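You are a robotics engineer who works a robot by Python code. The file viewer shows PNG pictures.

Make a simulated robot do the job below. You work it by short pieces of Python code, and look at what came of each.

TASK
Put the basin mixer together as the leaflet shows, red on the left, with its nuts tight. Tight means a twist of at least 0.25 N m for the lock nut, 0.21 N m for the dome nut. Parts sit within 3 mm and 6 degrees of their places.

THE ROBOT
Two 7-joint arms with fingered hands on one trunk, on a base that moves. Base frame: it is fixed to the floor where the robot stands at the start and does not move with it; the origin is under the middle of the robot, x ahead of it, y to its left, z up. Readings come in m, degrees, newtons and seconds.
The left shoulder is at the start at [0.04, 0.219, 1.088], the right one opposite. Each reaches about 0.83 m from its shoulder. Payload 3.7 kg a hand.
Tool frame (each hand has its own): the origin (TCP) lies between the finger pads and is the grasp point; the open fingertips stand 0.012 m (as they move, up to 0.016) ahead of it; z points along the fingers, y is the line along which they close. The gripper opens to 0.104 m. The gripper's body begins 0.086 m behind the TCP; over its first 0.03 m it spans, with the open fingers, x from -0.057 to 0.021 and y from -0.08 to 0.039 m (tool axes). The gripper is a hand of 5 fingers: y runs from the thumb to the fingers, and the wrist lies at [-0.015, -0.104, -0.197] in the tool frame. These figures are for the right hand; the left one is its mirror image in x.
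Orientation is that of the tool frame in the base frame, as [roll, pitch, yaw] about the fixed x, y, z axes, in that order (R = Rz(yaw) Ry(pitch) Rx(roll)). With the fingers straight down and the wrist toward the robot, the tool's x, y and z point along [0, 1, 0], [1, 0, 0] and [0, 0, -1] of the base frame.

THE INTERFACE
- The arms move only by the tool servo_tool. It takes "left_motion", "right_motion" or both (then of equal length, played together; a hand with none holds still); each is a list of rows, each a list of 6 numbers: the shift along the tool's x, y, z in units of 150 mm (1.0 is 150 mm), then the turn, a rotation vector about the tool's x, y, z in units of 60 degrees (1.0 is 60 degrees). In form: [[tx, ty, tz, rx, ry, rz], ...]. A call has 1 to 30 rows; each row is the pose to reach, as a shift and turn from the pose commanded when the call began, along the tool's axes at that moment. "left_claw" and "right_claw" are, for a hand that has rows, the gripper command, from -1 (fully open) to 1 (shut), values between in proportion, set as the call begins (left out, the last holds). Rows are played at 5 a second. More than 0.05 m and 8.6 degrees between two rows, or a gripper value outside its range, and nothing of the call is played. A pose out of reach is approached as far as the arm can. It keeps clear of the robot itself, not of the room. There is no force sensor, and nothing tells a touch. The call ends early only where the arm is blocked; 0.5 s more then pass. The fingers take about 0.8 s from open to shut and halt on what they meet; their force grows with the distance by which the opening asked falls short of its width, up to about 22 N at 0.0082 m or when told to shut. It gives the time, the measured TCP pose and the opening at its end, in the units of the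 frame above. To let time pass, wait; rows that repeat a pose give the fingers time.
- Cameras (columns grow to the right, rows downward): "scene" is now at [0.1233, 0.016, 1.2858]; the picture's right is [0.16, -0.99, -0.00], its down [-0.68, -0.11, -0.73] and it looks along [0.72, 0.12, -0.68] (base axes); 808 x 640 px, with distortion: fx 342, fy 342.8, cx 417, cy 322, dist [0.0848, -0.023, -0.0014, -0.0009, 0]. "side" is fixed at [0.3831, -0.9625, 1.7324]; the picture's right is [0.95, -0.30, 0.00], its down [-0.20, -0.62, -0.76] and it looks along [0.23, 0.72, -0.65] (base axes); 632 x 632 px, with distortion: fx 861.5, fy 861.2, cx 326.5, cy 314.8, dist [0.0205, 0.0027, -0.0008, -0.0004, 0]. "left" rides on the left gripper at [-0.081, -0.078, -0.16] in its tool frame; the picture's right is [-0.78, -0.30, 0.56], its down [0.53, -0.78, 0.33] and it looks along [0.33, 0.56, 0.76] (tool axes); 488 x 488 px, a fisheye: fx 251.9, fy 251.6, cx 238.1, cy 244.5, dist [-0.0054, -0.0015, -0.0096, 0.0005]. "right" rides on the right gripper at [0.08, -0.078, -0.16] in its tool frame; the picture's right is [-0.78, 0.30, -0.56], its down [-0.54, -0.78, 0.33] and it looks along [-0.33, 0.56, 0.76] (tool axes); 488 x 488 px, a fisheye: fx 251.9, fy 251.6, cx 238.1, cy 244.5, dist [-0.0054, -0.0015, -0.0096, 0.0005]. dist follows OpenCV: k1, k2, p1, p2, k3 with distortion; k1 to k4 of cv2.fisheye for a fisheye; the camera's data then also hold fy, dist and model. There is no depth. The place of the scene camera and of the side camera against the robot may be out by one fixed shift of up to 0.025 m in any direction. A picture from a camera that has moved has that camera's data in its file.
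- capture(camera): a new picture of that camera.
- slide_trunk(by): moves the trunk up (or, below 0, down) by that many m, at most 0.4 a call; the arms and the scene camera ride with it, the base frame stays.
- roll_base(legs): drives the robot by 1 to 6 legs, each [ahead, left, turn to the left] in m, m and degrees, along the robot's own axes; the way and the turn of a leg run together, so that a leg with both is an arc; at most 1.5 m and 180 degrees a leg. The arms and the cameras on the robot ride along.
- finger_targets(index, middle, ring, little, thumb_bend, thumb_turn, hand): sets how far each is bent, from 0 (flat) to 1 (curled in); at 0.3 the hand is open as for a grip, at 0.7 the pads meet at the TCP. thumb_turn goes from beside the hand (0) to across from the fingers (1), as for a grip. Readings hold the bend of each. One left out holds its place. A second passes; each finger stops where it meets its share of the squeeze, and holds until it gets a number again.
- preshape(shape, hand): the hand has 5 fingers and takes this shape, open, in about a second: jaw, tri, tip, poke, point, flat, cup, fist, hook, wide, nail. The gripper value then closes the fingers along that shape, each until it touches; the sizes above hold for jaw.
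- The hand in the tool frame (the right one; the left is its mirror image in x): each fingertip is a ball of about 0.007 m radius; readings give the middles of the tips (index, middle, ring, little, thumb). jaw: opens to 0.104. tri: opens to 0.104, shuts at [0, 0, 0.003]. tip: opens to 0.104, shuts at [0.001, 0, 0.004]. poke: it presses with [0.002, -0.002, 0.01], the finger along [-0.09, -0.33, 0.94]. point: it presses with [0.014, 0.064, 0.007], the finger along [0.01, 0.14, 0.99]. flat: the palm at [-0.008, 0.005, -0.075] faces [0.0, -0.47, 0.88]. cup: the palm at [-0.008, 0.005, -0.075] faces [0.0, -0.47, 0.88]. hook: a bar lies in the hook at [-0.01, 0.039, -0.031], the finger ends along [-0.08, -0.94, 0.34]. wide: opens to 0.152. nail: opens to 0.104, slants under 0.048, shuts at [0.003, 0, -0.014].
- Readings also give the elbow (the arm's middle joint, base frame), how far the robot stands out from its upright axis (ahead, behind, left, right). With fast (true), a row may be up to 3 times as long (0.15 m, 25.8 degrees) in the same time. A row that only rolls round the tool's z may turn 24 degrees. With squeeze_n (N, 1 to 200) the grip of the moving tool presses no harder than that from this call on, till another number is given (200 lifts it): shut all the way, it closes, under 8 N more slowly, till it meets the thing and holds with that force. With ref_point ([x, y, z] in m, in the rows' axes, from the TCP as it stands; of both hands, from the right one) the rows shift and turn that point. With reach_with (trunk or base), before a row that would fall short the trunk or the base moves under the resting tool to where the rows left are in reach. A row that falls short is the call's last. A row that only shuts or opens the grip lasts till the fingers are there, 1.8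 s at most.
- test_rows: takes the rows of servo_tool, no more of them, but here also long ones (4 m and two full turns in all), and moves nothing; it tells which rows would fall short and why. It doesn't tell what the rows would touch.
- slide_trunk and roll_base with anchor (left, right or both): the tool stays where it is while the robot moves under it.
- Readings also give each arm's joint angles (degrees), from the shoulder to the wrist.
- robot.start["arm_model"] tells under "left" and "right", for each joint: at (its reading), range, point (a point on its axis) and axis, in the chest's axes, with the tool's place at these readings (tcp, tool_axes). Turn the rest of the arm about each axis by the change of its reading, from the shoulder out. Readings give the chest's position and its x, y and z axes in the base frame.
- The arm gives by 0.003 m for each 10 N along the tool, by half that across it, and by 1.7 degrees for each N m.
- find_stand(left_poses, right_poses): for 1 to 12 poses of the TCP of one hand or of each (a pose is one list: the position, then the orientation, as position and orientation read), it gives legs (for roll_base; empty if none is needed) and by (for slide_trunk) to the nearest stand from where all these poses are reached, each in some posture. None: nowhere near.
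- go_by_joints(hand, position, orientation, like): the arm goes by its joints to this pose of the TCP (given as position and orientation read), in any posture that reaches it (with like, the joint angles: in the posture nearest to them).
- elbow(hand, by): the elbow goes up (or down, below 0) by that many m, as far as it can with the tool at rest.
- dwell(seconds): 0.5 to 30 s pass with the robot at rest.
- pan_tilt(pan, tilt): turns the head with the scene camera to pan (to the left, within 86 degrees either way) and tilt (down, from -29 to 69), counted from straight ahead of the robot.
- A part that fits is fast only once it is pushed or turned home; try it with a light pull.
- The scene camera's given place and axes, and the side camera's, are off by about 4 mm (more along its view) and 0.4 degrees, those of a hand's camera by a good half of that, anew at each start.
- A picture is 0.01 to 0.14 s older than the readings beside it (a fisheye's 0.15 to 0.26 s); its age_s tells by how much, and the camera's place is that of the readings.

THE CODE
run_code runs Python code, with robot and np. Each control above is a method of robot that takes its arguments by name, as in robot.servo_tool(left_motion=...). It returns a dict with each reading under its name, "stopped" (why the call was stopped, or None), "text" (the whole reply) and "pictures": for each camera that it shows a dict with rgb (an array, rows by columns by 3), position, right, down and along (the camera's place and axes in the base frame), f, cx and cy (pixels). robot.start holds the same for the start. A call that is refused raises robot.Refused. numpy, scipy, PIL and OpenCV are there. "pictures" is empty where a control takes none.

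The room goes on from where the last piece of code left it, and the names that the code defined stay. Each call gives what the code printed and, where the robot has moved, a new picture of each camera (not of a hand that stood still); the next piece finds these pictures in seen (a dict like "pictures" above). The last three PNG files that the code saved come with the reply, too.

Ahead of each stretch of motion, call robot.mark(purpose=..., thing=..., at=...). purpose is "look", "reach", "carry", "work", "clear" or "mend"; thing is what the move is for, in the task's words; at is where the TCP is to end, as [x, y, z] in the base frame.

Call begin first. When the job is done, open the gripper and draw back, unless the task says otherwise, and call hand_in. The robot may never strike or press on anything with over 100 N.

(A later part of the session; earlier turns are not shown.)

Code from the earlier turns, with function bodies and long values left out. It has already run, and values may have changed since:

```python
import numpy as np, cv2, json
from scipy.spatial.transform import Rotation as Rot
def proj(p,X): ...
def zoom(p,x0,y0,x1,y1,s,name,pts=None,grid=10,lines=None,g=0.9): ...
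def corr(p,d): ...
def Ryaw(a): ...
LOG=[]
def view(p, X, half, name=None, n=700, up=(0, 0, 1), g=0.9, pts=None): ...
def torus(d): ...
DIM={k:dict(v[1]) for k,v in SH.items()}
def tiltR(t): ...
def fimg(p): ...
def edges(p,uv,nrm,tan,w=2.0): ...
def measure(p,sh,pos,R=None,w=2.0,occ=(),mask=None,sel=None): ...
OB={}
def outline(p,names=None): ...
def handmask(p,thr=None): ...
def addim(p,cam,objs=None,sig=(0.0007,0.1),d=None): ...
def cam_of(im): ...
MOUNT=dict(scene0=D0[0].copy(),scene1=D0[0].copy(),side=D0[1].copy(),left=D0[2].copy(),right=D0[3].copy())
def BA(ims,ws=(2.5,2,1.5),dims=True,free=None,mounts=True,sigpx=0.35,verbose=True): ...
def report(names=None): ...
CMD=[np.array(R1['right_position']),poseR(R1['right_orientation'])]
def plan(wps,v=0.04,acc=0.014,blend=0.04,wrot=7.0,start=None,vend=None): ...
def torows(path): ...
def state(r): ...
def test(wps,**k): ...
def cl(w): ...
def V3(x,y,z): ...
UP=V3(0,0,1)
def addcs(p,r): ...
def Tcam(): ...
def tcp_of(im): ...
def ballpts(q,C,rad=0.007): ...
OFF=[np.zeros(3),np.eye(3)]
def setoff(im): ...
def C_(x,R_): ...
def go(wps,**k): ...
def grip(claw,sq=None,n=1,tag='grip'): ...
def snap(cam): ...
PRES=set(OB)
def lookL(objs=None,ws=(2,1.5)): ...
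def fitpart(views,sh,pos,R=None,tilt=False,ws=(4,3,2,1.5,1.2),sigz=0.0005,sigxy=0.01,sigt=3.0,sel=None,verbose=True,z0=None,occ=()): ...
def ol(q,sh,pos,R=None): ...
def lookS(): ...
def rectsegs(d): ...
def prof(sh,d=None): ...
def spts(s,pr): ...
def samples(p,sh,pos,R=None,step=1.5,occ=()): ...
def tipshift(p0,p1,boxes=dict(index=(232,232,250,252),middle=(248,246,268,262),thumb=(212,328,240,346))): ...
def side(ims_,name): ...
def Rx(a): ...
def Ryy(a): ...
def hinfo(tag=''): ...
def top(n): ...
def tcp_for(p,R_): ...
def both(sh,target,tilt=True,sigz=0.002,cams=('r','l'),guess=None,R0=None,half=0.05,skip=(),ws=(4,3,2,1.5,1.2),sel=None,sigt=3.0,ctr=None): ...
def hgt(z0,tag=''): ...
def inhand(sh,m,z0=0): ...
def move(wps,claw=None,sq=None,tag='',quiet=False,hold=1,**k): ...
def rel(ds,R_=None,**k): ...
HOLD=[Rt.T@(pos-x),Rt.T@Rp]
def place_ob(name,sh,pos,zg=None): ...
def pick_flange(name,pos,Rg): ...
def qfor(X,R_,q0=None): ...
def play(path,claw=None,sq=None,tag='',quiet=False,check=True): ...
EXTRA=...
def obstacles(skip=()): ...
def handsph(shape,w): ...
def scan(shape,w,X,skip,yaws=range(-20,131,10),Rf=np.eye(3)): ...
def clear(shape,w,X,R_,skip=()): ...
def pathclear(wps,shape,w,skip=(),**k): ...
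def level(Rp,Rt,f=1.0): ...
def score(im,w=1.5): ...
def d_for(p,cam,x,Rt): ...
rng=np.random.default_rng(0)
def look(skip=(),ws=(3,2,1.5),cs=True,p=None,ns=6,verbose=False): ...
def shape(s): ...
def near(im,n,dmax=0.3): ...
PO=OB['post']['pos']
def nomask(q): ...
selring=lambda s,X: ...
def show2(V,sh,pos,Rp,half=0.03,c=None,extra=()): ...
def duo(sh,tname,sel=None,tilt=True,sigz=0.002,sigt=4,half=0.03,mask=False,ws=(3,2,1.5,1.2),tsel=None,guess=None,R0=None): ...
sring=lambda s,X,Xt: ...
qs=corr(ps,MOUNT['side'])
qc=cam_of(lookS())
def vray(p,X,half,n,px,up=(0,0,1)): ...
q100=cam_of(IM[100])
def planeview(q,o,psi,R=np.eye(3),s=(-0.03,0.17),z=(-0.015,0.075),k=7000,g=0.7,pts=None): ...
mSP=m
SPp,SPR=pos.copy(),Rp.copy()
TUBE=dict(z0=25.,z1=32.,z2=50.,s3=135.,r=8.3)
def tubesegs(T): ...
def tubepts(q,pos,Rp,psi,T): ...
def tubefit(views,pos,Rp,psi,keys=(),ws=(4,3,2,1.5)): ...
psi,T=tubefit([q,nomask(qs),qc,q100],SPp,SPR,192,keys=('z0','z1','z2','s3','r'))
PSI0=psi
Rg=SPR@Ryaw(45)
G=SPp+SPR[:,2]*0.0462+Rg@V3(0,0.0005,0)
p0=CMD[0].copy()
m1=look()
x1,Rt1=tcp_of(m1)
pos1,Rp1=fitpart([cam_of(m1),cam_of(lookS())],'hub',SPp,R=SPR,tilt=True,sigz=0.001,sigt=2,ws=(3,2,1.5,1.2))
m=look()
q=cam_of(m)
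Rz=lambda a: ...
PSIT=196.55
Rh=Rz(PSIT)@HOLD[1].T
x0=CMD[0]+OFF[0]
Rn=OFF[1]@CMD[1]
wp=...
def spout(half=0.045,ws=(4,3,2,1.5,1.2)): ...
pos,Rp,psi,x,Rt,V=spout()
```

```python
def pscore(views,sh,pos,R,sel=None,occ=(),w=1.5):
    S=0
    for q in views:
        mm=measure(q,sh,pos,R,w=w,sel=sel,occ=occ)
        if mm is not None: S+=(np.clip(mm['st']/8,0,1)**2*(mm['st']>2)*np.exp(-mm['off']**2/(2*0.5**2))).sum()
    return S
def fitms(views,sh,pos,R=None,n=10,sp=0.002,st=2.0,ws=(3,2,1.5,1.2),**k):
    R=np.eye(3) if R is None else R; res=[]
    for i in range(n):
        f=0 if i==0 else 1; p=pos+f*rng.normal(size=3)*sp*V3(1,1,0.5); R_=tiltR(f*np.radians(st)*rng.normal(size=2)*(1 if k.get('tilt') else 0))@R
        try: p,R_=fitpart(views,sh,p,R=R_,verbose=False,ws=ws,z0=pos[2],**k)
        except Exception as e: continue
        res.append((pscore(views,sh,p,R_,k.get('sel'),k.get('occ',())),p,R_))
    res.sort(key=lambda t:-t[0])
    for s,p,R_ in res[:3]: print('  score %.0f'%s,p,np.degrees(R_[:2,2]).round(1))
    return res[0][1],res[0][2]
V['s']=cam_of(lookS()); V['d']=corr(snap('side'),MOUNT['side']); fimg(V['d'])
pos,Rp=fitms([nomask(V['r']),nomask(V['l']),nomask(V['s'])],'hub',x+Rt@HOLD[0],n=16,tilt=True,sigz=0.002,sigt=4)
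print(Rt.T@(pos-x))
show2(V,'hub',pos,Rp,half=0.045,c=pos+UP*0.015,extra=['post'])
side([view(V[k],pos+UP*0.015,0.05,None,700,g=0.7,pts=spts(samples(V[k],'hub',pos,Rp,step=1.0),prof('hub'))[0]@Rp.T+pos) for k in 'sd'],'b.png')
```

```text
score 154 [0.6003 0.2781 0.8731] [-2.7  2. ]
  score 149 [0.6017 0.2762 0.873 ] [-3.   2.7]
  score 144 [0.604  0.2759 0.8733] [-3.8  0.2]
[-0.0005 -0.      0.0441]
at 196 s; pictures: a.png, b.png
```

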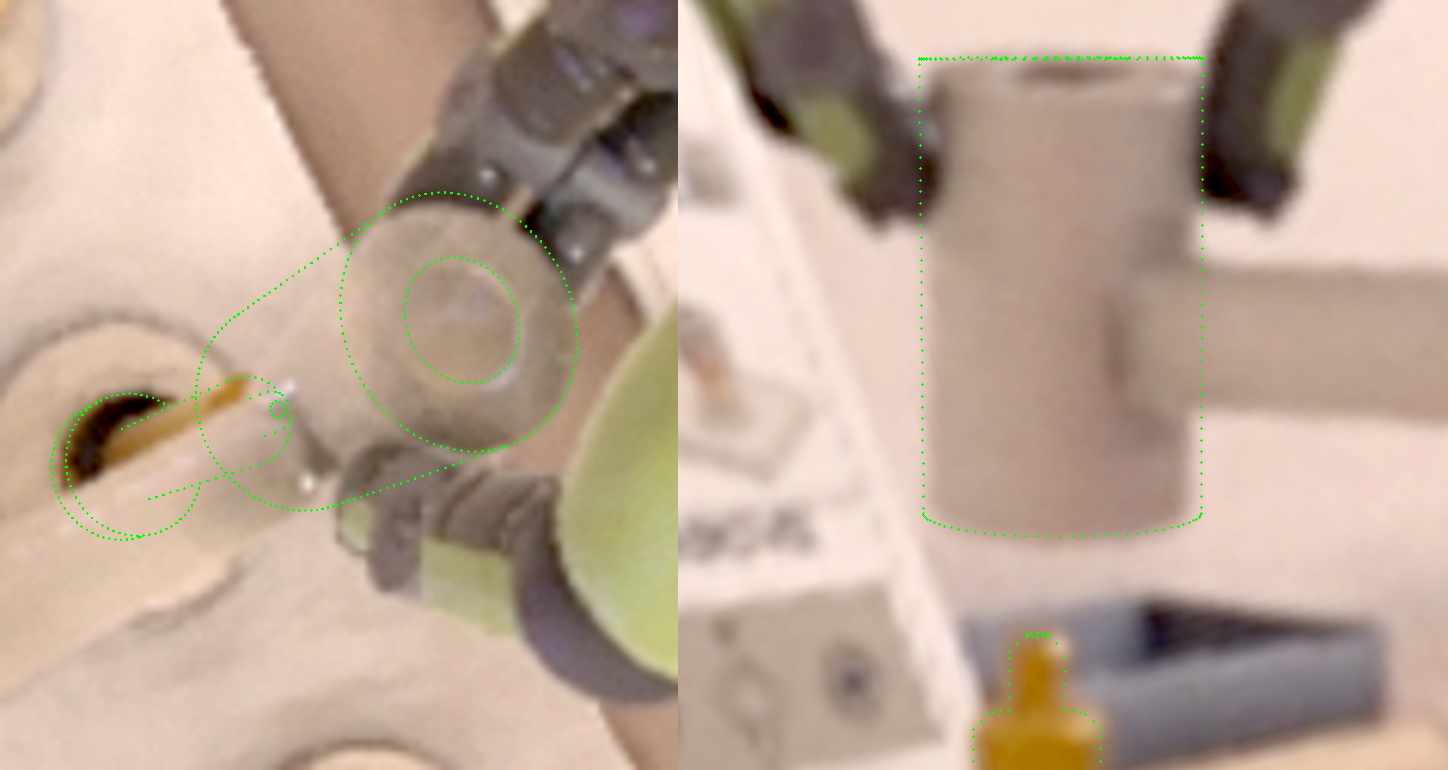

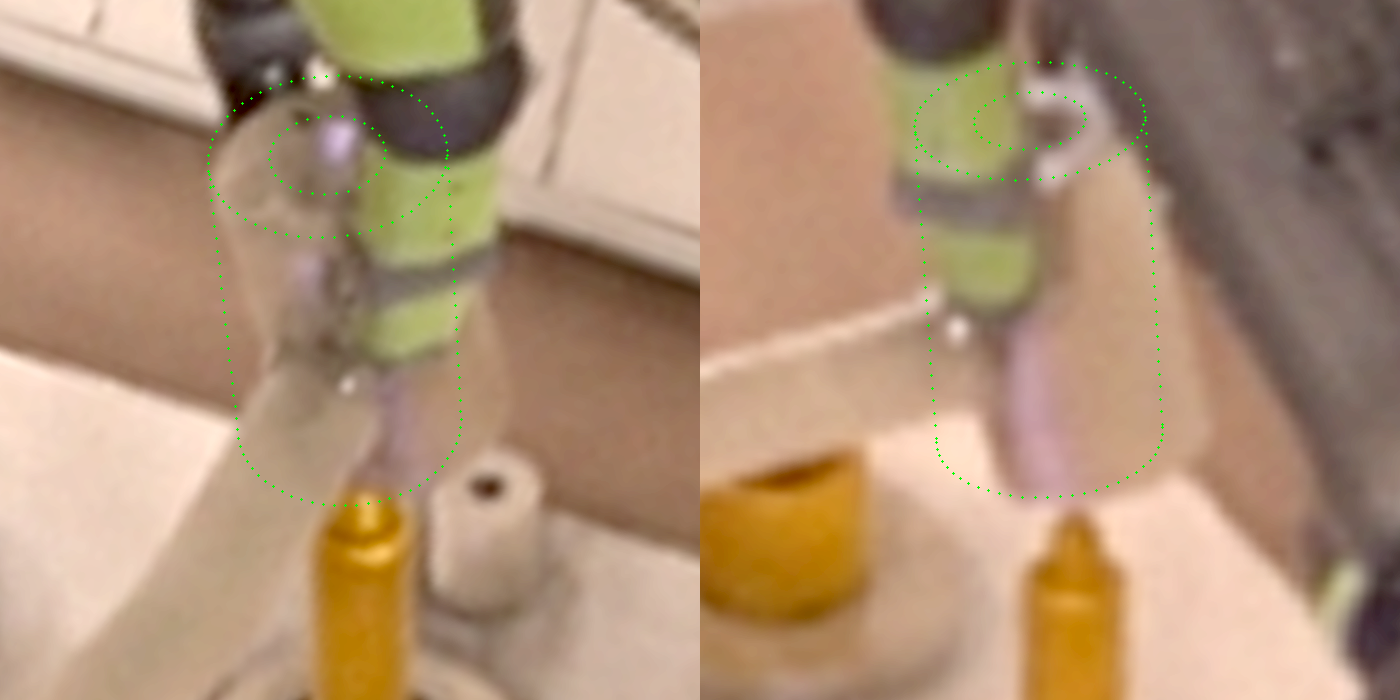

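```python
ctr=x+Rt@V3(0,-0.001,0.004)
a0=Rot.from_rotvec(Rt[:,1]*np.radians(12)).as_matrix(); 
if (a0[:,2]@Rt[:,0])<0: a0=a0.T
print(a0[:,2])
VS=[nomask(V[k]) for k in 'rlsd']
pos,Rp=fitms(VS,'hub',ctr-a0[:,2]*0.040,R=a0,n=20,st=3,sp=0.0015,tilt=True,sigz=0.002,sigt=8)
print(Rt.T@(pos-x),np.degrees(Rt.T@Rp[:,2]))
psi,_=tubefit([V['r'],V['l'],V['s']],pos,Rp,196.5,ws=(8,6,4,3,2,1.5))
show2(V,'hub',pos,Rp,half=0.045,c=pos+UP*0.015,extra=['post'])
side([view(V[k],pos+UP*0.015-V3(0.04,0.012,0),0.09,None,700,g=0.7,pts=np.vstack([spts(samples(V[k],'hub',pos,Rp,step=1.0),prof('hub'))[0]@Rp.T+pos,tubepts(V[k],pos,Rp,psi,TUBE)[0]])) for k in 'sd'],'b.png')
for r_ in LOG[-4:]: print(r_['time_s'],r_['right_grip_width'],r_['right_bend'])
```

```text
[-0.1645  0.1271  0.9782]
  score 235 [0.6075 0.2735 0.8728] [-11.3   6.2]
  score 235 [0.6075 0.2735 0.8728] [-11.2   6.3]
  score 235 [0.6075 0.2734 0.8728] [-11.2   6.4]
[-0.009   0.0008  0.0441] [ 14.7104  -2.6342 -55.3125]
tube psi 197.71 {'z0': 24.2, 'z1': 31.5, 'z2': 51.0, 's3': 137.4, 'r': 8.5} n 218 mad 0.22
187.2 0.0221 [0.62, 0.63, 0.97, 0.99, 0.59, 1.0]
188.8 0.0204 [0.62, 0.64, 1.0, 1.0, 0.59, 1.0]
195.9 0.0192 [0.61, 0.63, 1.0, 1.0, 0.59, 1.0]
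196.1 0.0192 [0.61, 0.63, 1.0, 1.0, 0.59, 1.0]
at 196 s; pictures: a.png, b.png
```

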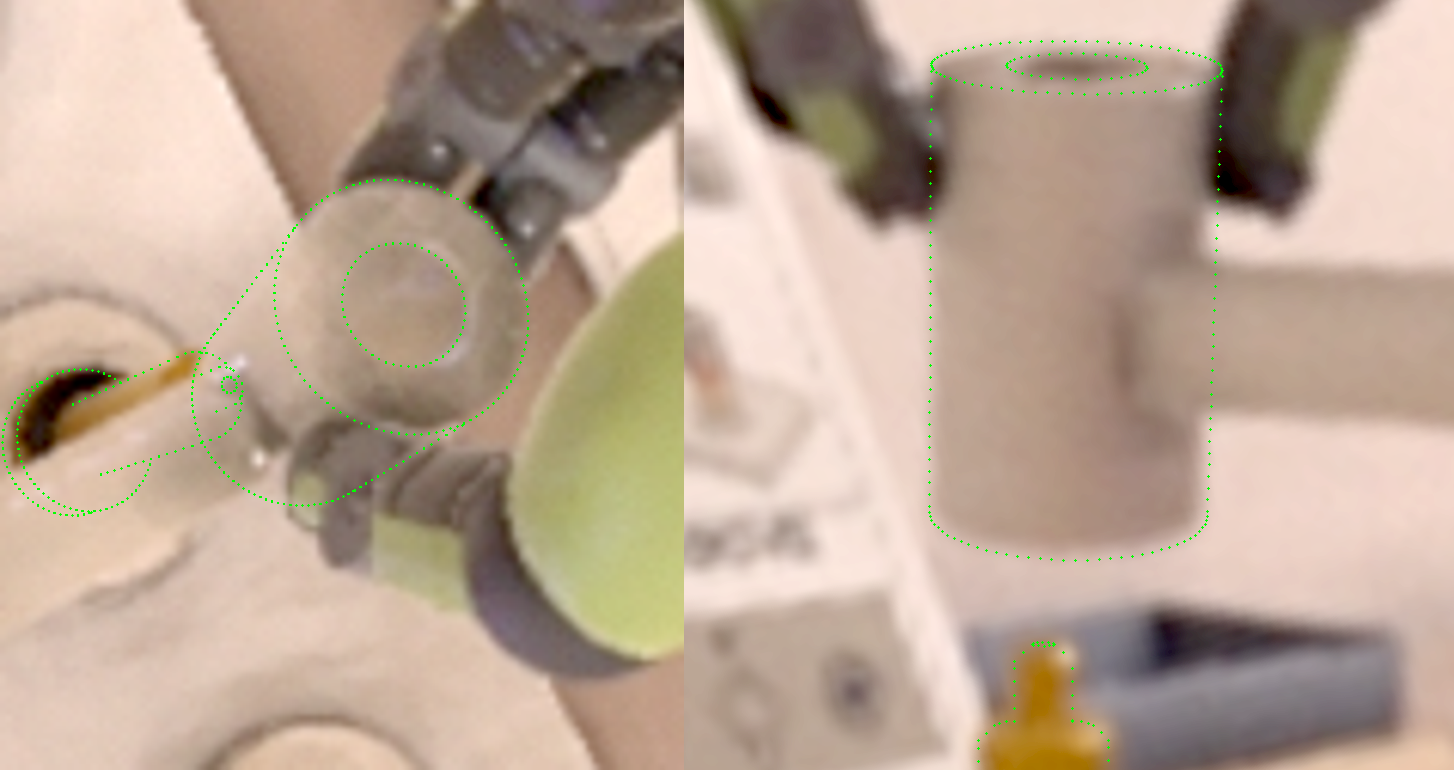

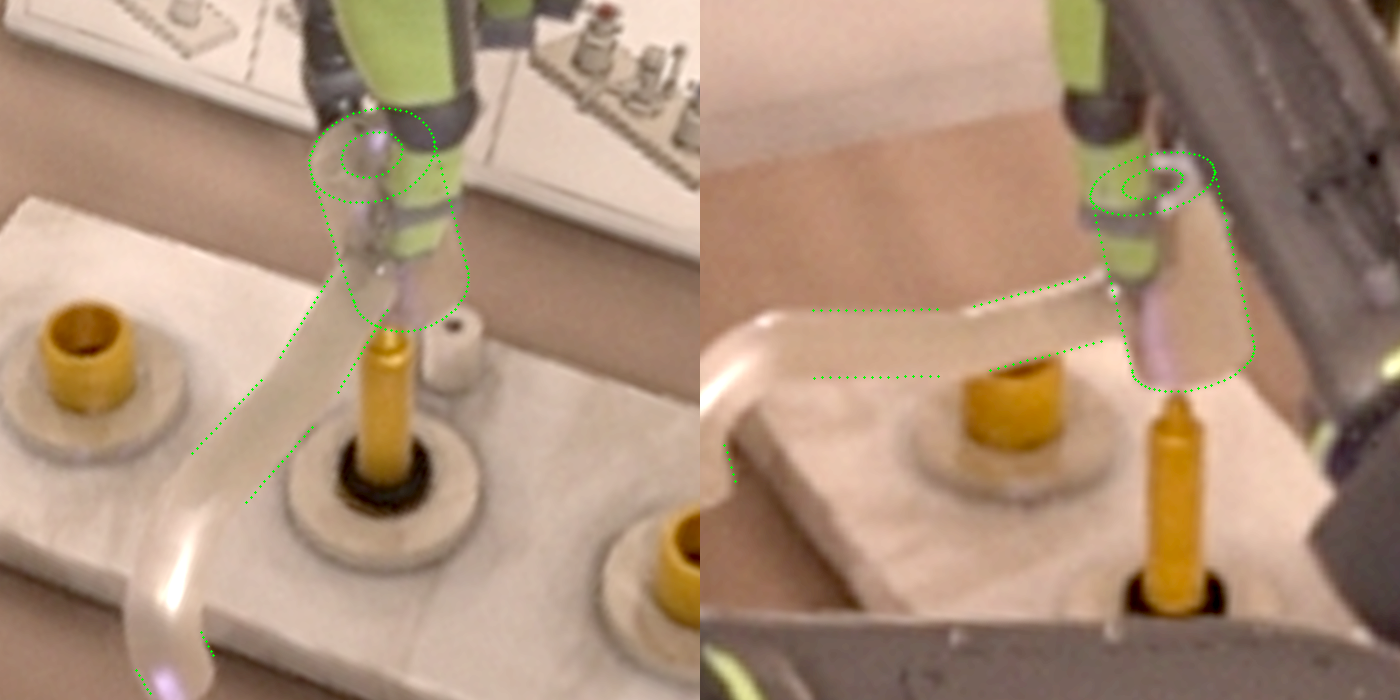

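```python
D0=dict(DIM['hub']); best=[]
for r_ in (15.3,15.8,16.3):
    for h_ in (50,51.5,53):
        DIM['hub'].update(r=r_,h=h_)
        p_,R_=fitpart(VS,'hub',pos,R=Rp,tilt=True,sigz=0.002,sigt=5,ws=(2,1.5,1.2),verbose=False)
        p2,R2_=fitpart([cam_of(mSP),nomask(qs),qc,q100],'hub',SPp,R=SPR,tilt=True,sigz=0.002,sigt=5,ws=(2,1.5,1.2),verbose=False)
        s1,s2=pscore(VS,'hub',p_,R_),pscore([cam_of(mSP),nomask(qs),qc,q100],'hub',p2,R2_)
        print(r_,h_,round(s1),round(s2),p_,np.degrees(R_[:2,2]).round(1),p2[2].round(4)); best.append((s1+s2,r_,h_,p_,R_))
DIM['hub'].update(D0)
```

```text
15.3 50 172 208 [0.6069 0.2741 0.8737] [-9.6  6. ] 0.77
15.3 51.5 213 211 [0.6072 0.2741 0.8736] [-10.7   6.3] 0.7684
15.3 53 221 221 [0.6073 0.2742 0.8727] [-10.8   5.8] 0.767
15.8 50 234 250 [0.6069 0.2742 0.8749] [-10.5   6.1] 0.77
15.8 51.5 266 258 [0.6072 0.2741 0.8737] [-10.7   6.1] 0.7685
15.8 53 257 261 [0.6075 0.2741 0.8727] [-11.    5.8] 0.7671
16.3 50 238 255 [0.6069 0.2739 0.8749] [-10.7   6.4] 0.7699
16.3 51.5 254 260 [0.6071 0.2737 0.8738] [-11.    6.3] 0.7686
16.3 53 231 251 [0.6075 0.2735 0.8726] [-11.2   6.3] 0.7672
at 196 s; pictures: none, as the robot has not moved
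```

```python
DIM['hub'].update(r=16.0,h=52.0,ri=8.2)
pos,Rp=fitpart(VS,'hub',pos,R=Rp,tilt=True,sigz=0.002,sigt=5,ws=(2,1.5,1.2))
psi,_=tubefit([V['r'],V['l'],V['s']],pos,Rp,psi,ws=(2,1.5))
HOLD[:]=[Rt.T@(pos-x),Rt.T@Rp@Rz(psi)]
def lookD():
    p=snap('side'); im=addim(p,'side',[n for n in OB if n in PRES],sig=(0.0003,0.03)); BA([im],ws=(2,1.5),dims=False,free=[],mounts=False,verbose=False); return im
def spout(half=0.045,n=8):
    m=look(); x,Rt=setoff(m); V=dict(r=cam_of(m),l=cam_of(lookL()),s=cam_of(lookS()),d=cam_of(lookD()))
    R0=Rt@HOLD[1]; ps0=np.degrees(np.arctan2(R0[1,0],R0[0,0]))%360; VS=[nomask(V[k]) for k in 'rlsd']
    g=x+Rt@HOLD[0]; ctr=g+R0[:,2]*0.04; res=[]
    for a in (-8,-4,0,4,8,12):
        Ra=Rot.from_rotvec(-Rt[:,1]*np.radians(a)).as_matrix()@R0@Rz(-ps0)
        p_,R_=fitpart(VS,'hub',ctr-Ra[:,2]*0.04,R=Ra,tilt=True,sigz=0.002,sigt=5,ws=(4,3,2,1.5,1.2),verbose=False); res.append((pscore(VS,'hub',p_,R_),p_,R_))
    res.sort(key=lambda t:-t[0]); print([round(t[0]) for t in res]); pos,Rp=fitpart(VS,'hub',res[0][1],R=res[0][2],tilt=True,sigz=0.002,sigt=5,ws=(1.5,1.2))
    Rp=tiltR(np.cross(UP,Rp[:,2])[:2]*np.arccos(Rp[2,2])/max(1e-9,np.hypot(*Rp[:2,2])))
    psi,_=tubefit([V['r'],V['l'],V['s']],pos,Rp,ps0,ws=(6,4,3,2,1.5))
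    print('in tool',((Rt.T@(pos-x))*1e3).round(1),np.degrees(Rt.T@Rp[:,2])[:2].round(1),'hub-post mm',((pos-PO)*1e3).round(2),'grip-post',((pos+Rp[:,2]*0.04-PO)*1e3).round(2)[:2])
    show2(V,'hub',pos,Rp,half=half,c=pos+UP*0.015,extra=['post'])
    side([view(V[k],pos+UP*0.015-V3(0.02,0.006,0),0.07,None,700,g=0.7,pts=np.vstack([spts(samples(V[k],'hub',pos,Rp,step=1.0),prof('hub'))[0]@Rp.T+pos,tubepts(V[k],pos,Rp,psi,TUBE)[0]])) for k in 'sd'],'b.png')
    return pos,Rp,psi,x,Rt,V
Rh=Rz(PSIT)@HOLD[1].T
wp=[(tcp_for(PO+UP*0.0835,Rh),Rh)]
print(qfor(wp[0][0],Rh),qfor(wp[0][0]-UP*0.07,Rh))
r=go(wp,v=0.012,acc=0.003)
pos,Rp,psi,x,Rt,V=spout()
```

```text
hub pos [0.6073 0.274  0.8734] axis deg [-11.   6.] sd [0.21 0.22 0.13] [0.3 0.3] n [137, 135, 90, 87] mad 0.26
tube psi 197.94 {'z0': 24.2, 'z1': 31.5, 'z2': 51.0, 's3': 137.4, 'r': 8.5} n 216 mad 0.46
(array([ 63.7515,  15.1068, -55.7498, 102.0511,  50.4869, -86.26  ,  50.2815]), np.float64(8.001202796848277e-05)) (array([ 56.9548,  17.0283, -60.2921, 100.9345,  44.9006, -78.1087,  49.3076]), np.float64(8.556048040817717e-06))
t 198.4 pos [0.6064, 0.2772, 0.9067] read-cmd mm [-4.4 -1.4  1.1] deg [ 0.04 -0.12  0.16] w 0.0192 q [64.5, 15.2, -56.1, 102.5, 50.8, -86.7, 51.0] elb [0.6272, -0.0936, 0.9605]
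  tips [[8.2, 17.9, 3.5], [-9.5, 15.8, 3.6], [-25.3, -4.4, -65.2], [-36.9, -4.8, -70.0], [-0.4, -20.4, 3.2]] bend [0.61, 0.63, 1.0, 1.0, 0.59, 1.0]
vision tcp [0.6075 0.2782 0.9074] off mm [-3.3 -0.4  1.7] deg [-0.33 -0.2   0.77]
[278, 276, 276, 276, 276, 240]
hub pos [0.6055 0.2778 0.8627] axis deg [-0.7  1.1] sd [0.26 0.23 0.11] [0.3 0.3] n [139, 144, 90, 90] mad 0.35
tube psi 197.78 {'z0': 24.2, 'z1': 31.5, 'z2': 51.0, 's3': 137.4, 'r': 8.5} n 196 mad 0.63
in tool [-9.5  0.7 43.7] [15.1 -2.5] hub-post mm [ 1.36 -1.33 84.12] grip-post [ 0.88 -0.53]
at 198 s; pictures: scene, right, side, a.png, b.png
```

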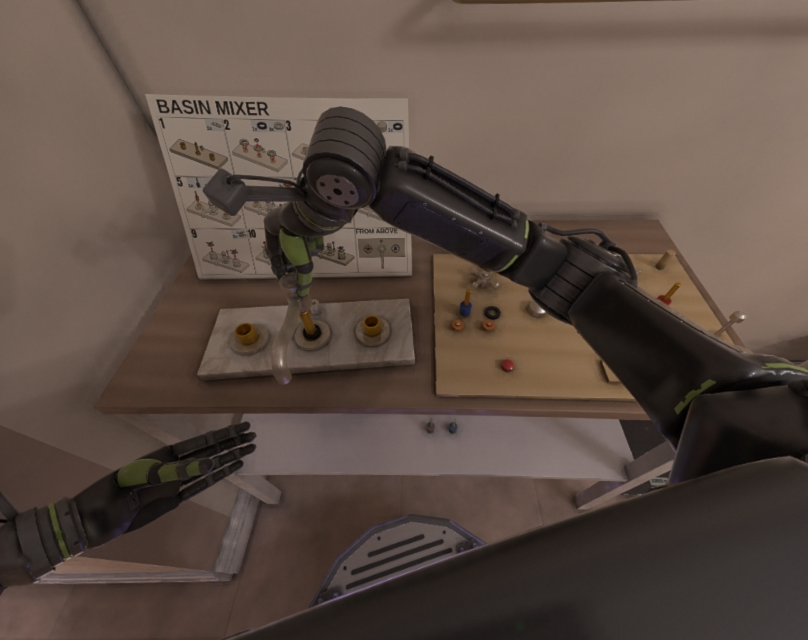

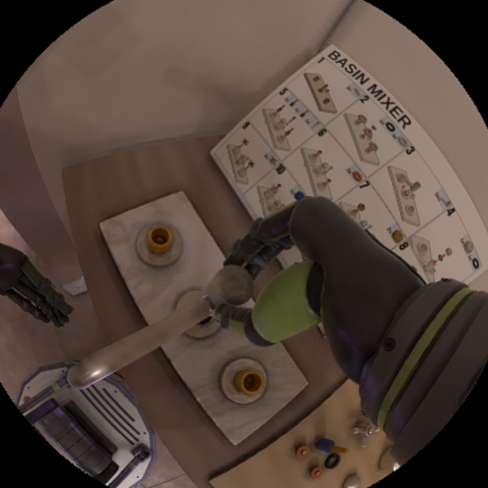

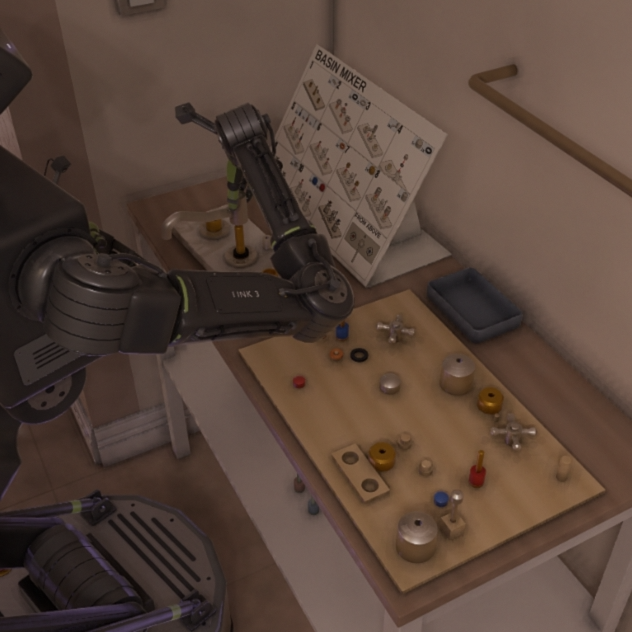

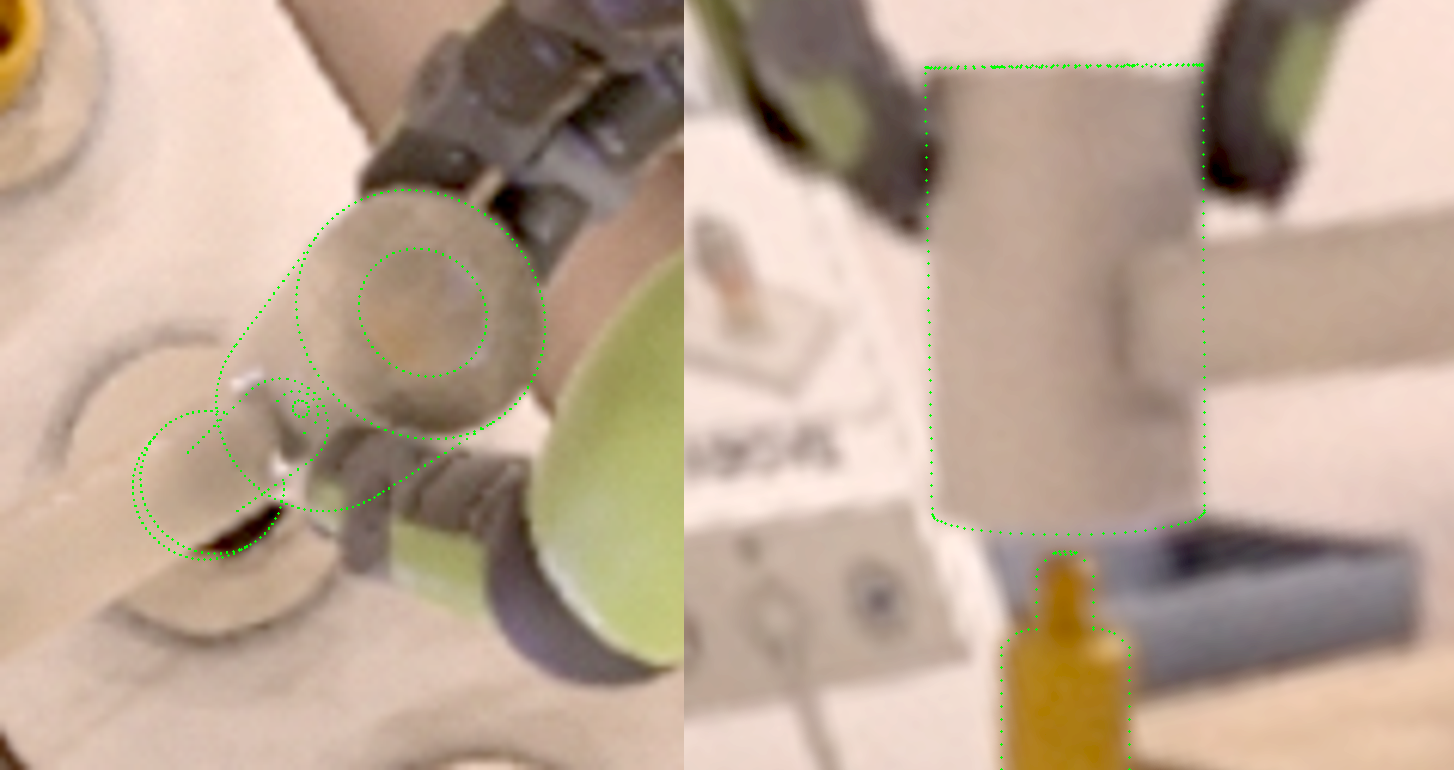

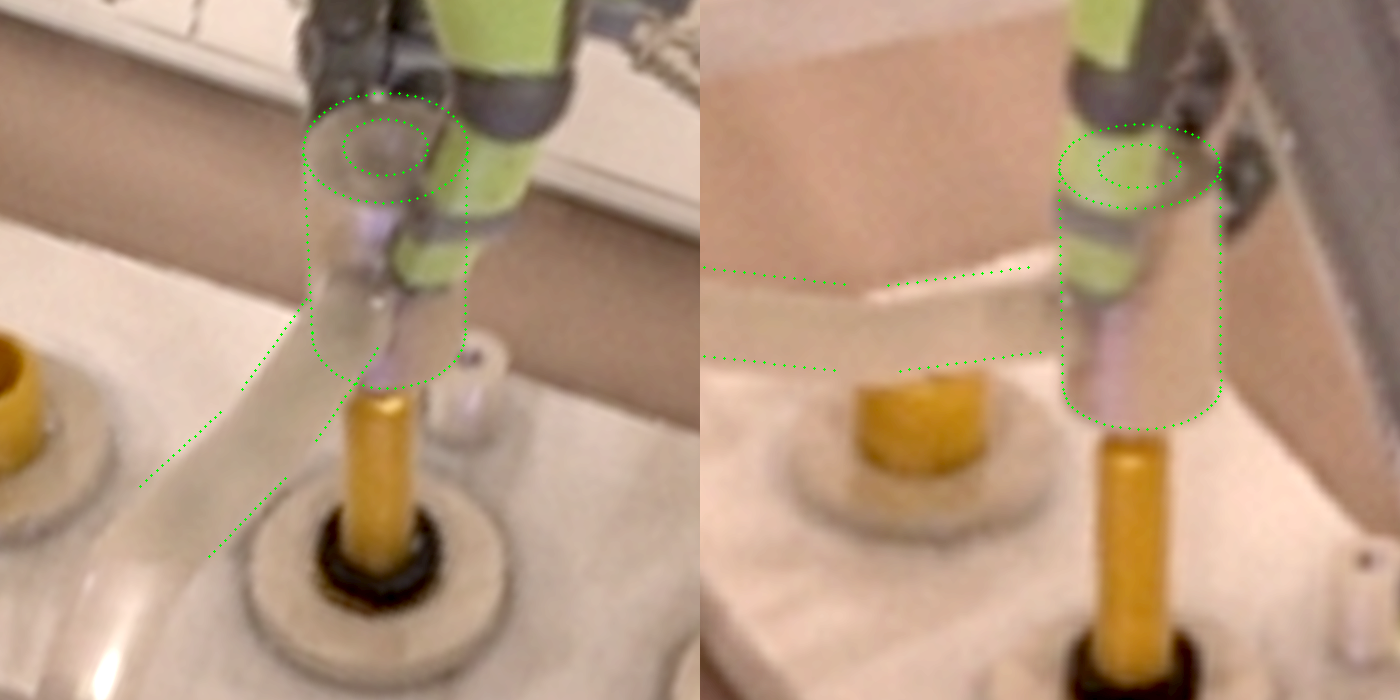

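```python
HOLD[:]=[Rt.T@(pos-x),Rt.T@Rp@Rz(psi)]
def nudge(wps_part,pos,x,Rt,dR=np.eye(3),**k):
    # wps_part: wanted positions of the held part; purely relative to the present command
    h=Rt.T@(pos-x); Rn=dR@Rt
    return move([(CMD[0]+(np.asarray(p)-Rn@h-x),dR@CMD[1]) for p in wps_part],**k)
dR=level(Rp,np.eye(3),0.7); dR=Rz(-0.8)@dR
r=nudge([PO+UP*0.078,PO+UP*0.062],pos,x,Rt,dR,v=0.004,acc=0.002,blend=0.004)
pos,Rp,psi,x,Rt,V=spout()
```

```text
t 200.3 pos [0.606, 0.2783, 0.8865] read-cmd mm [-3.8 -1.   3. ] deg [-0.25 -0.12  0.34] w 0.0192 q [61.7, 15.9, -57.1, 103.0, 48.7, -84.3, 51.4] elb [0.6255, -0.0998, 0.9489]
  tips [[8.2, 17.9, 3.5], [-9.5, 15.8, 3.6], [-25.3, -4.4, -65.2], [-36.9, -4.8, -70.0], [-0.9, -20.7, 3.3]] bend [0.61, 0.63, 1.0, 1.0, 0.59, 1.0]
vision tcp [0.606  0.2785 0.8864] off mm [-3.9 -0.8  2.9] deg [-0.21 -0.02  0.6 ]
[278, 278, 277, 277, 277, 277]
hub pos [0.6039 0.2783 0.8415] axis deg [-0.5  1.1] sd [0.24 0.22 0.12] [0.3 0.3] n [148, 131, 93, 88] mad 0.29
tube psi 197.40 {'z0': 24.2, 'z1': 31.5, 'z2': 51.0, 's3': 137.4, 'r': 8.5} n 155 mad 0.64
in tool [-10.3   0.6  43.7] [16.  -2.1] hub-post mm [-0.26 -0.86 62.95] grip-post [-0.62 -0.07]
at 200 s; pictures: scene, right, side, a.png, b.png
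```

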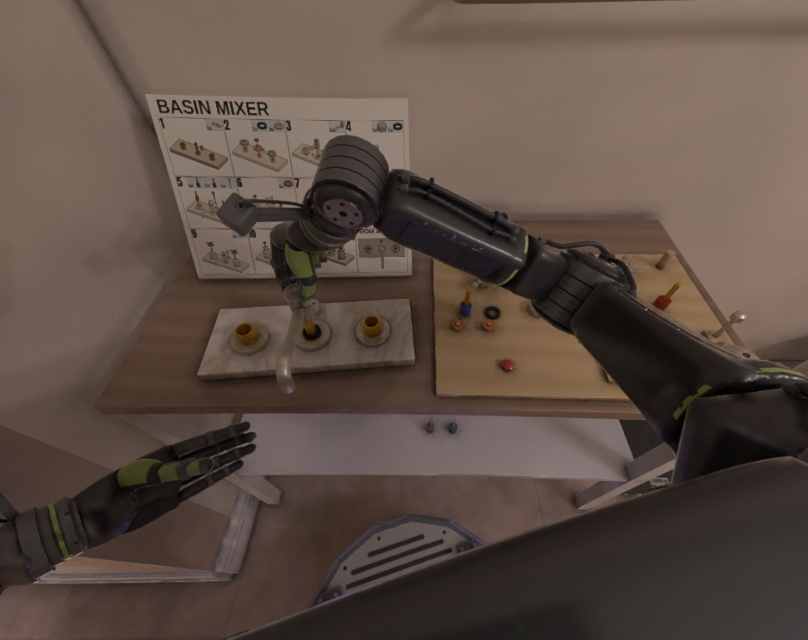

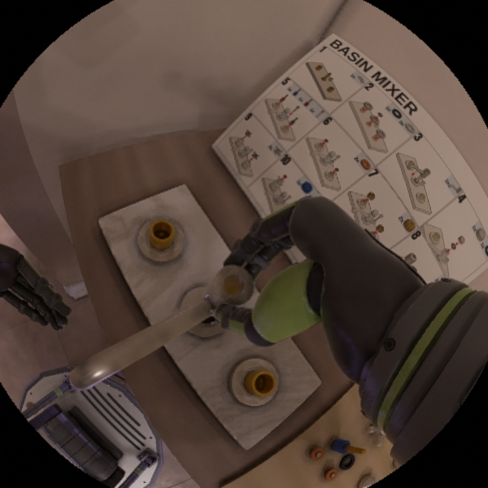

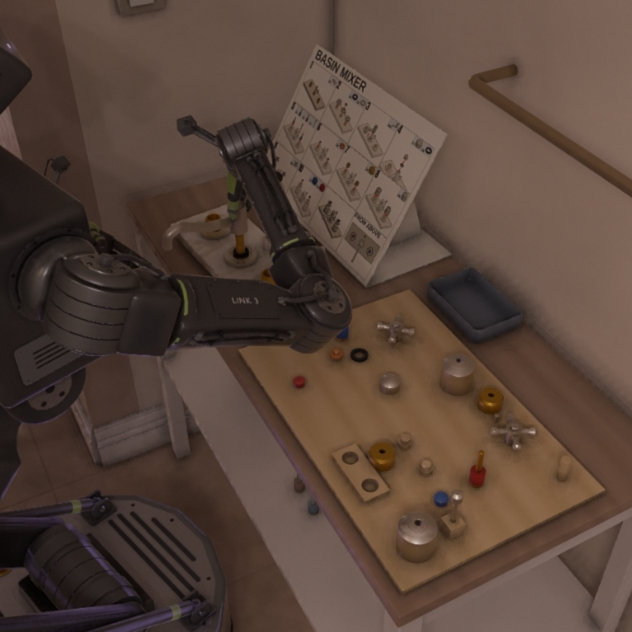

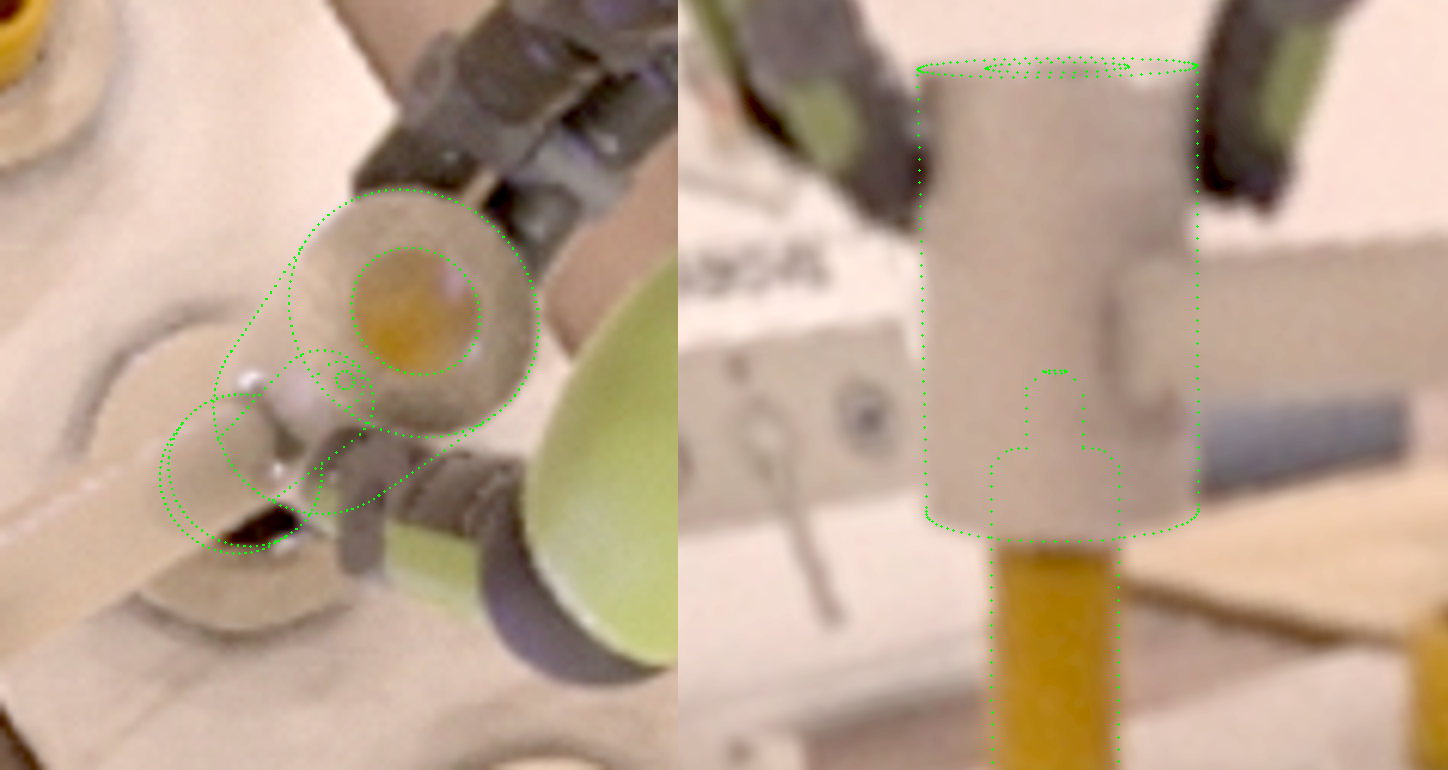

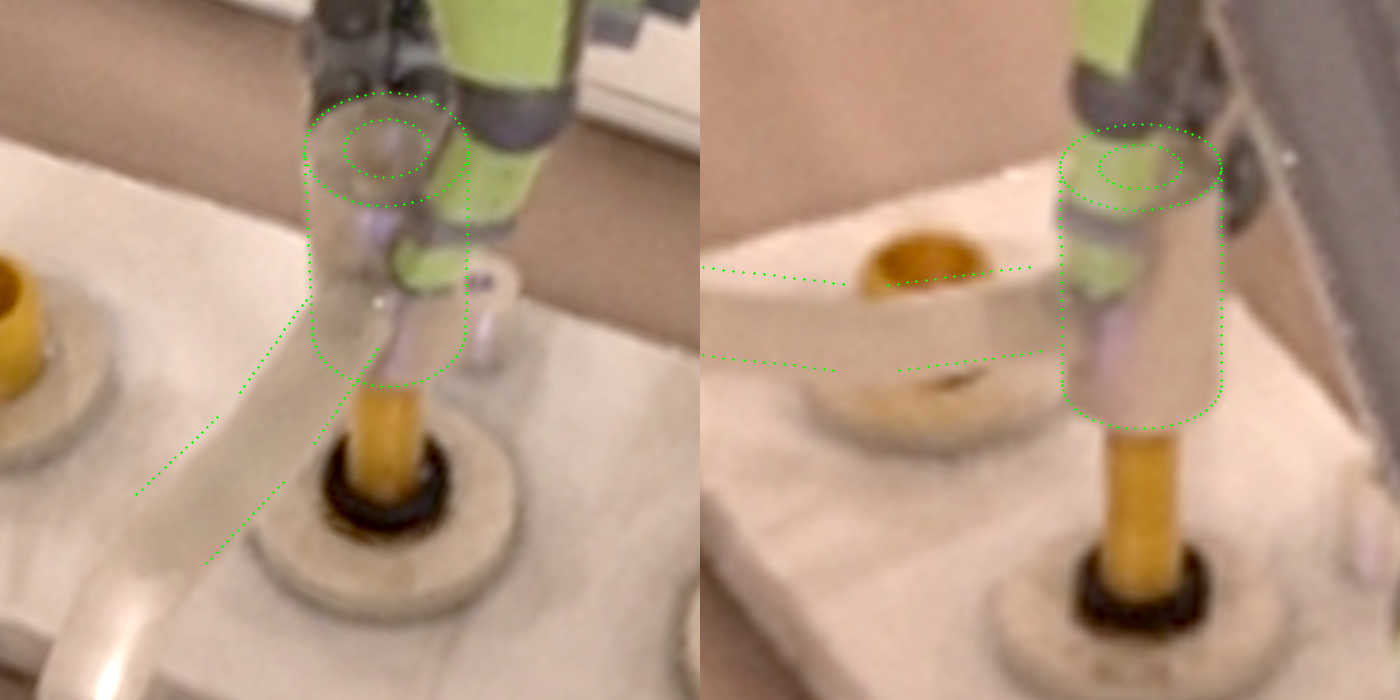

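```python
HOLD[:]=[Rt.T@(pos-x),Rt.T@Rp@Rz(psi)]
dR=Rz(-0.7)@level(Rp,np.eye(3),0.5)
e=V3(-0.0001,-0.0003,0)
r=nudge([PO+e+UP*0.055,PO+e+UP*0.0145],pos,x,Rt,dR,v=0.006,acc=0.003,vend=0.0015,blend=0.004)
pos,Rp,psi,x,Rt,V=spout()
```

```text
t 202.8 pos [0.6065, 0.2775, 0.8392] read-cmd mm [-3.7 -1.9  4.2] deg [-0.06 -0.09  0.23] w 0.0192 q [56.2, 17.1, -59.3, 102.5, 43.9, -78.8, 51.1] elb [0.6133, -0.1153, 0.9273]
  tips [[9.2, 18.1, 4.1], [-9.5, 15.8, 3.6], [-25.3, -4.4, -65.2], [-36.9, -4.8, -70.0], [-0.9, -20.7, 3.3]] bend [0.62, 0.63, 1.0, 1.0, 0.59, 1.0]
vision tcp [0.6064 0.2786 0.8385] off mm [-3.8 -0.8  3.5] deg [-0.02 -0.11  0.48]
[254, 254, 254, 248, 239, 235]
hub pos [0.6045 0.2792 0.794 ] axis deg [-0.8  0.1] sd [0.27 0.23 0.15] [0.3 0.3] n [146, 113, 85, 86] mad 0.3
tube psi 197.00 {'z0': 24.2, 'z1': 31.5, 'z2': 51.0, 's3': 137.4, 'r': 8.5} n 195 mad 0.39
in tool [-10.3   1.   43.4] [16.2 -2.6] hub-post mm [ 0.39  0.04 15.37] grip-post [-0.19  0.11]
at 203 s; pictures: scene, right, side, a.png, b.png
```

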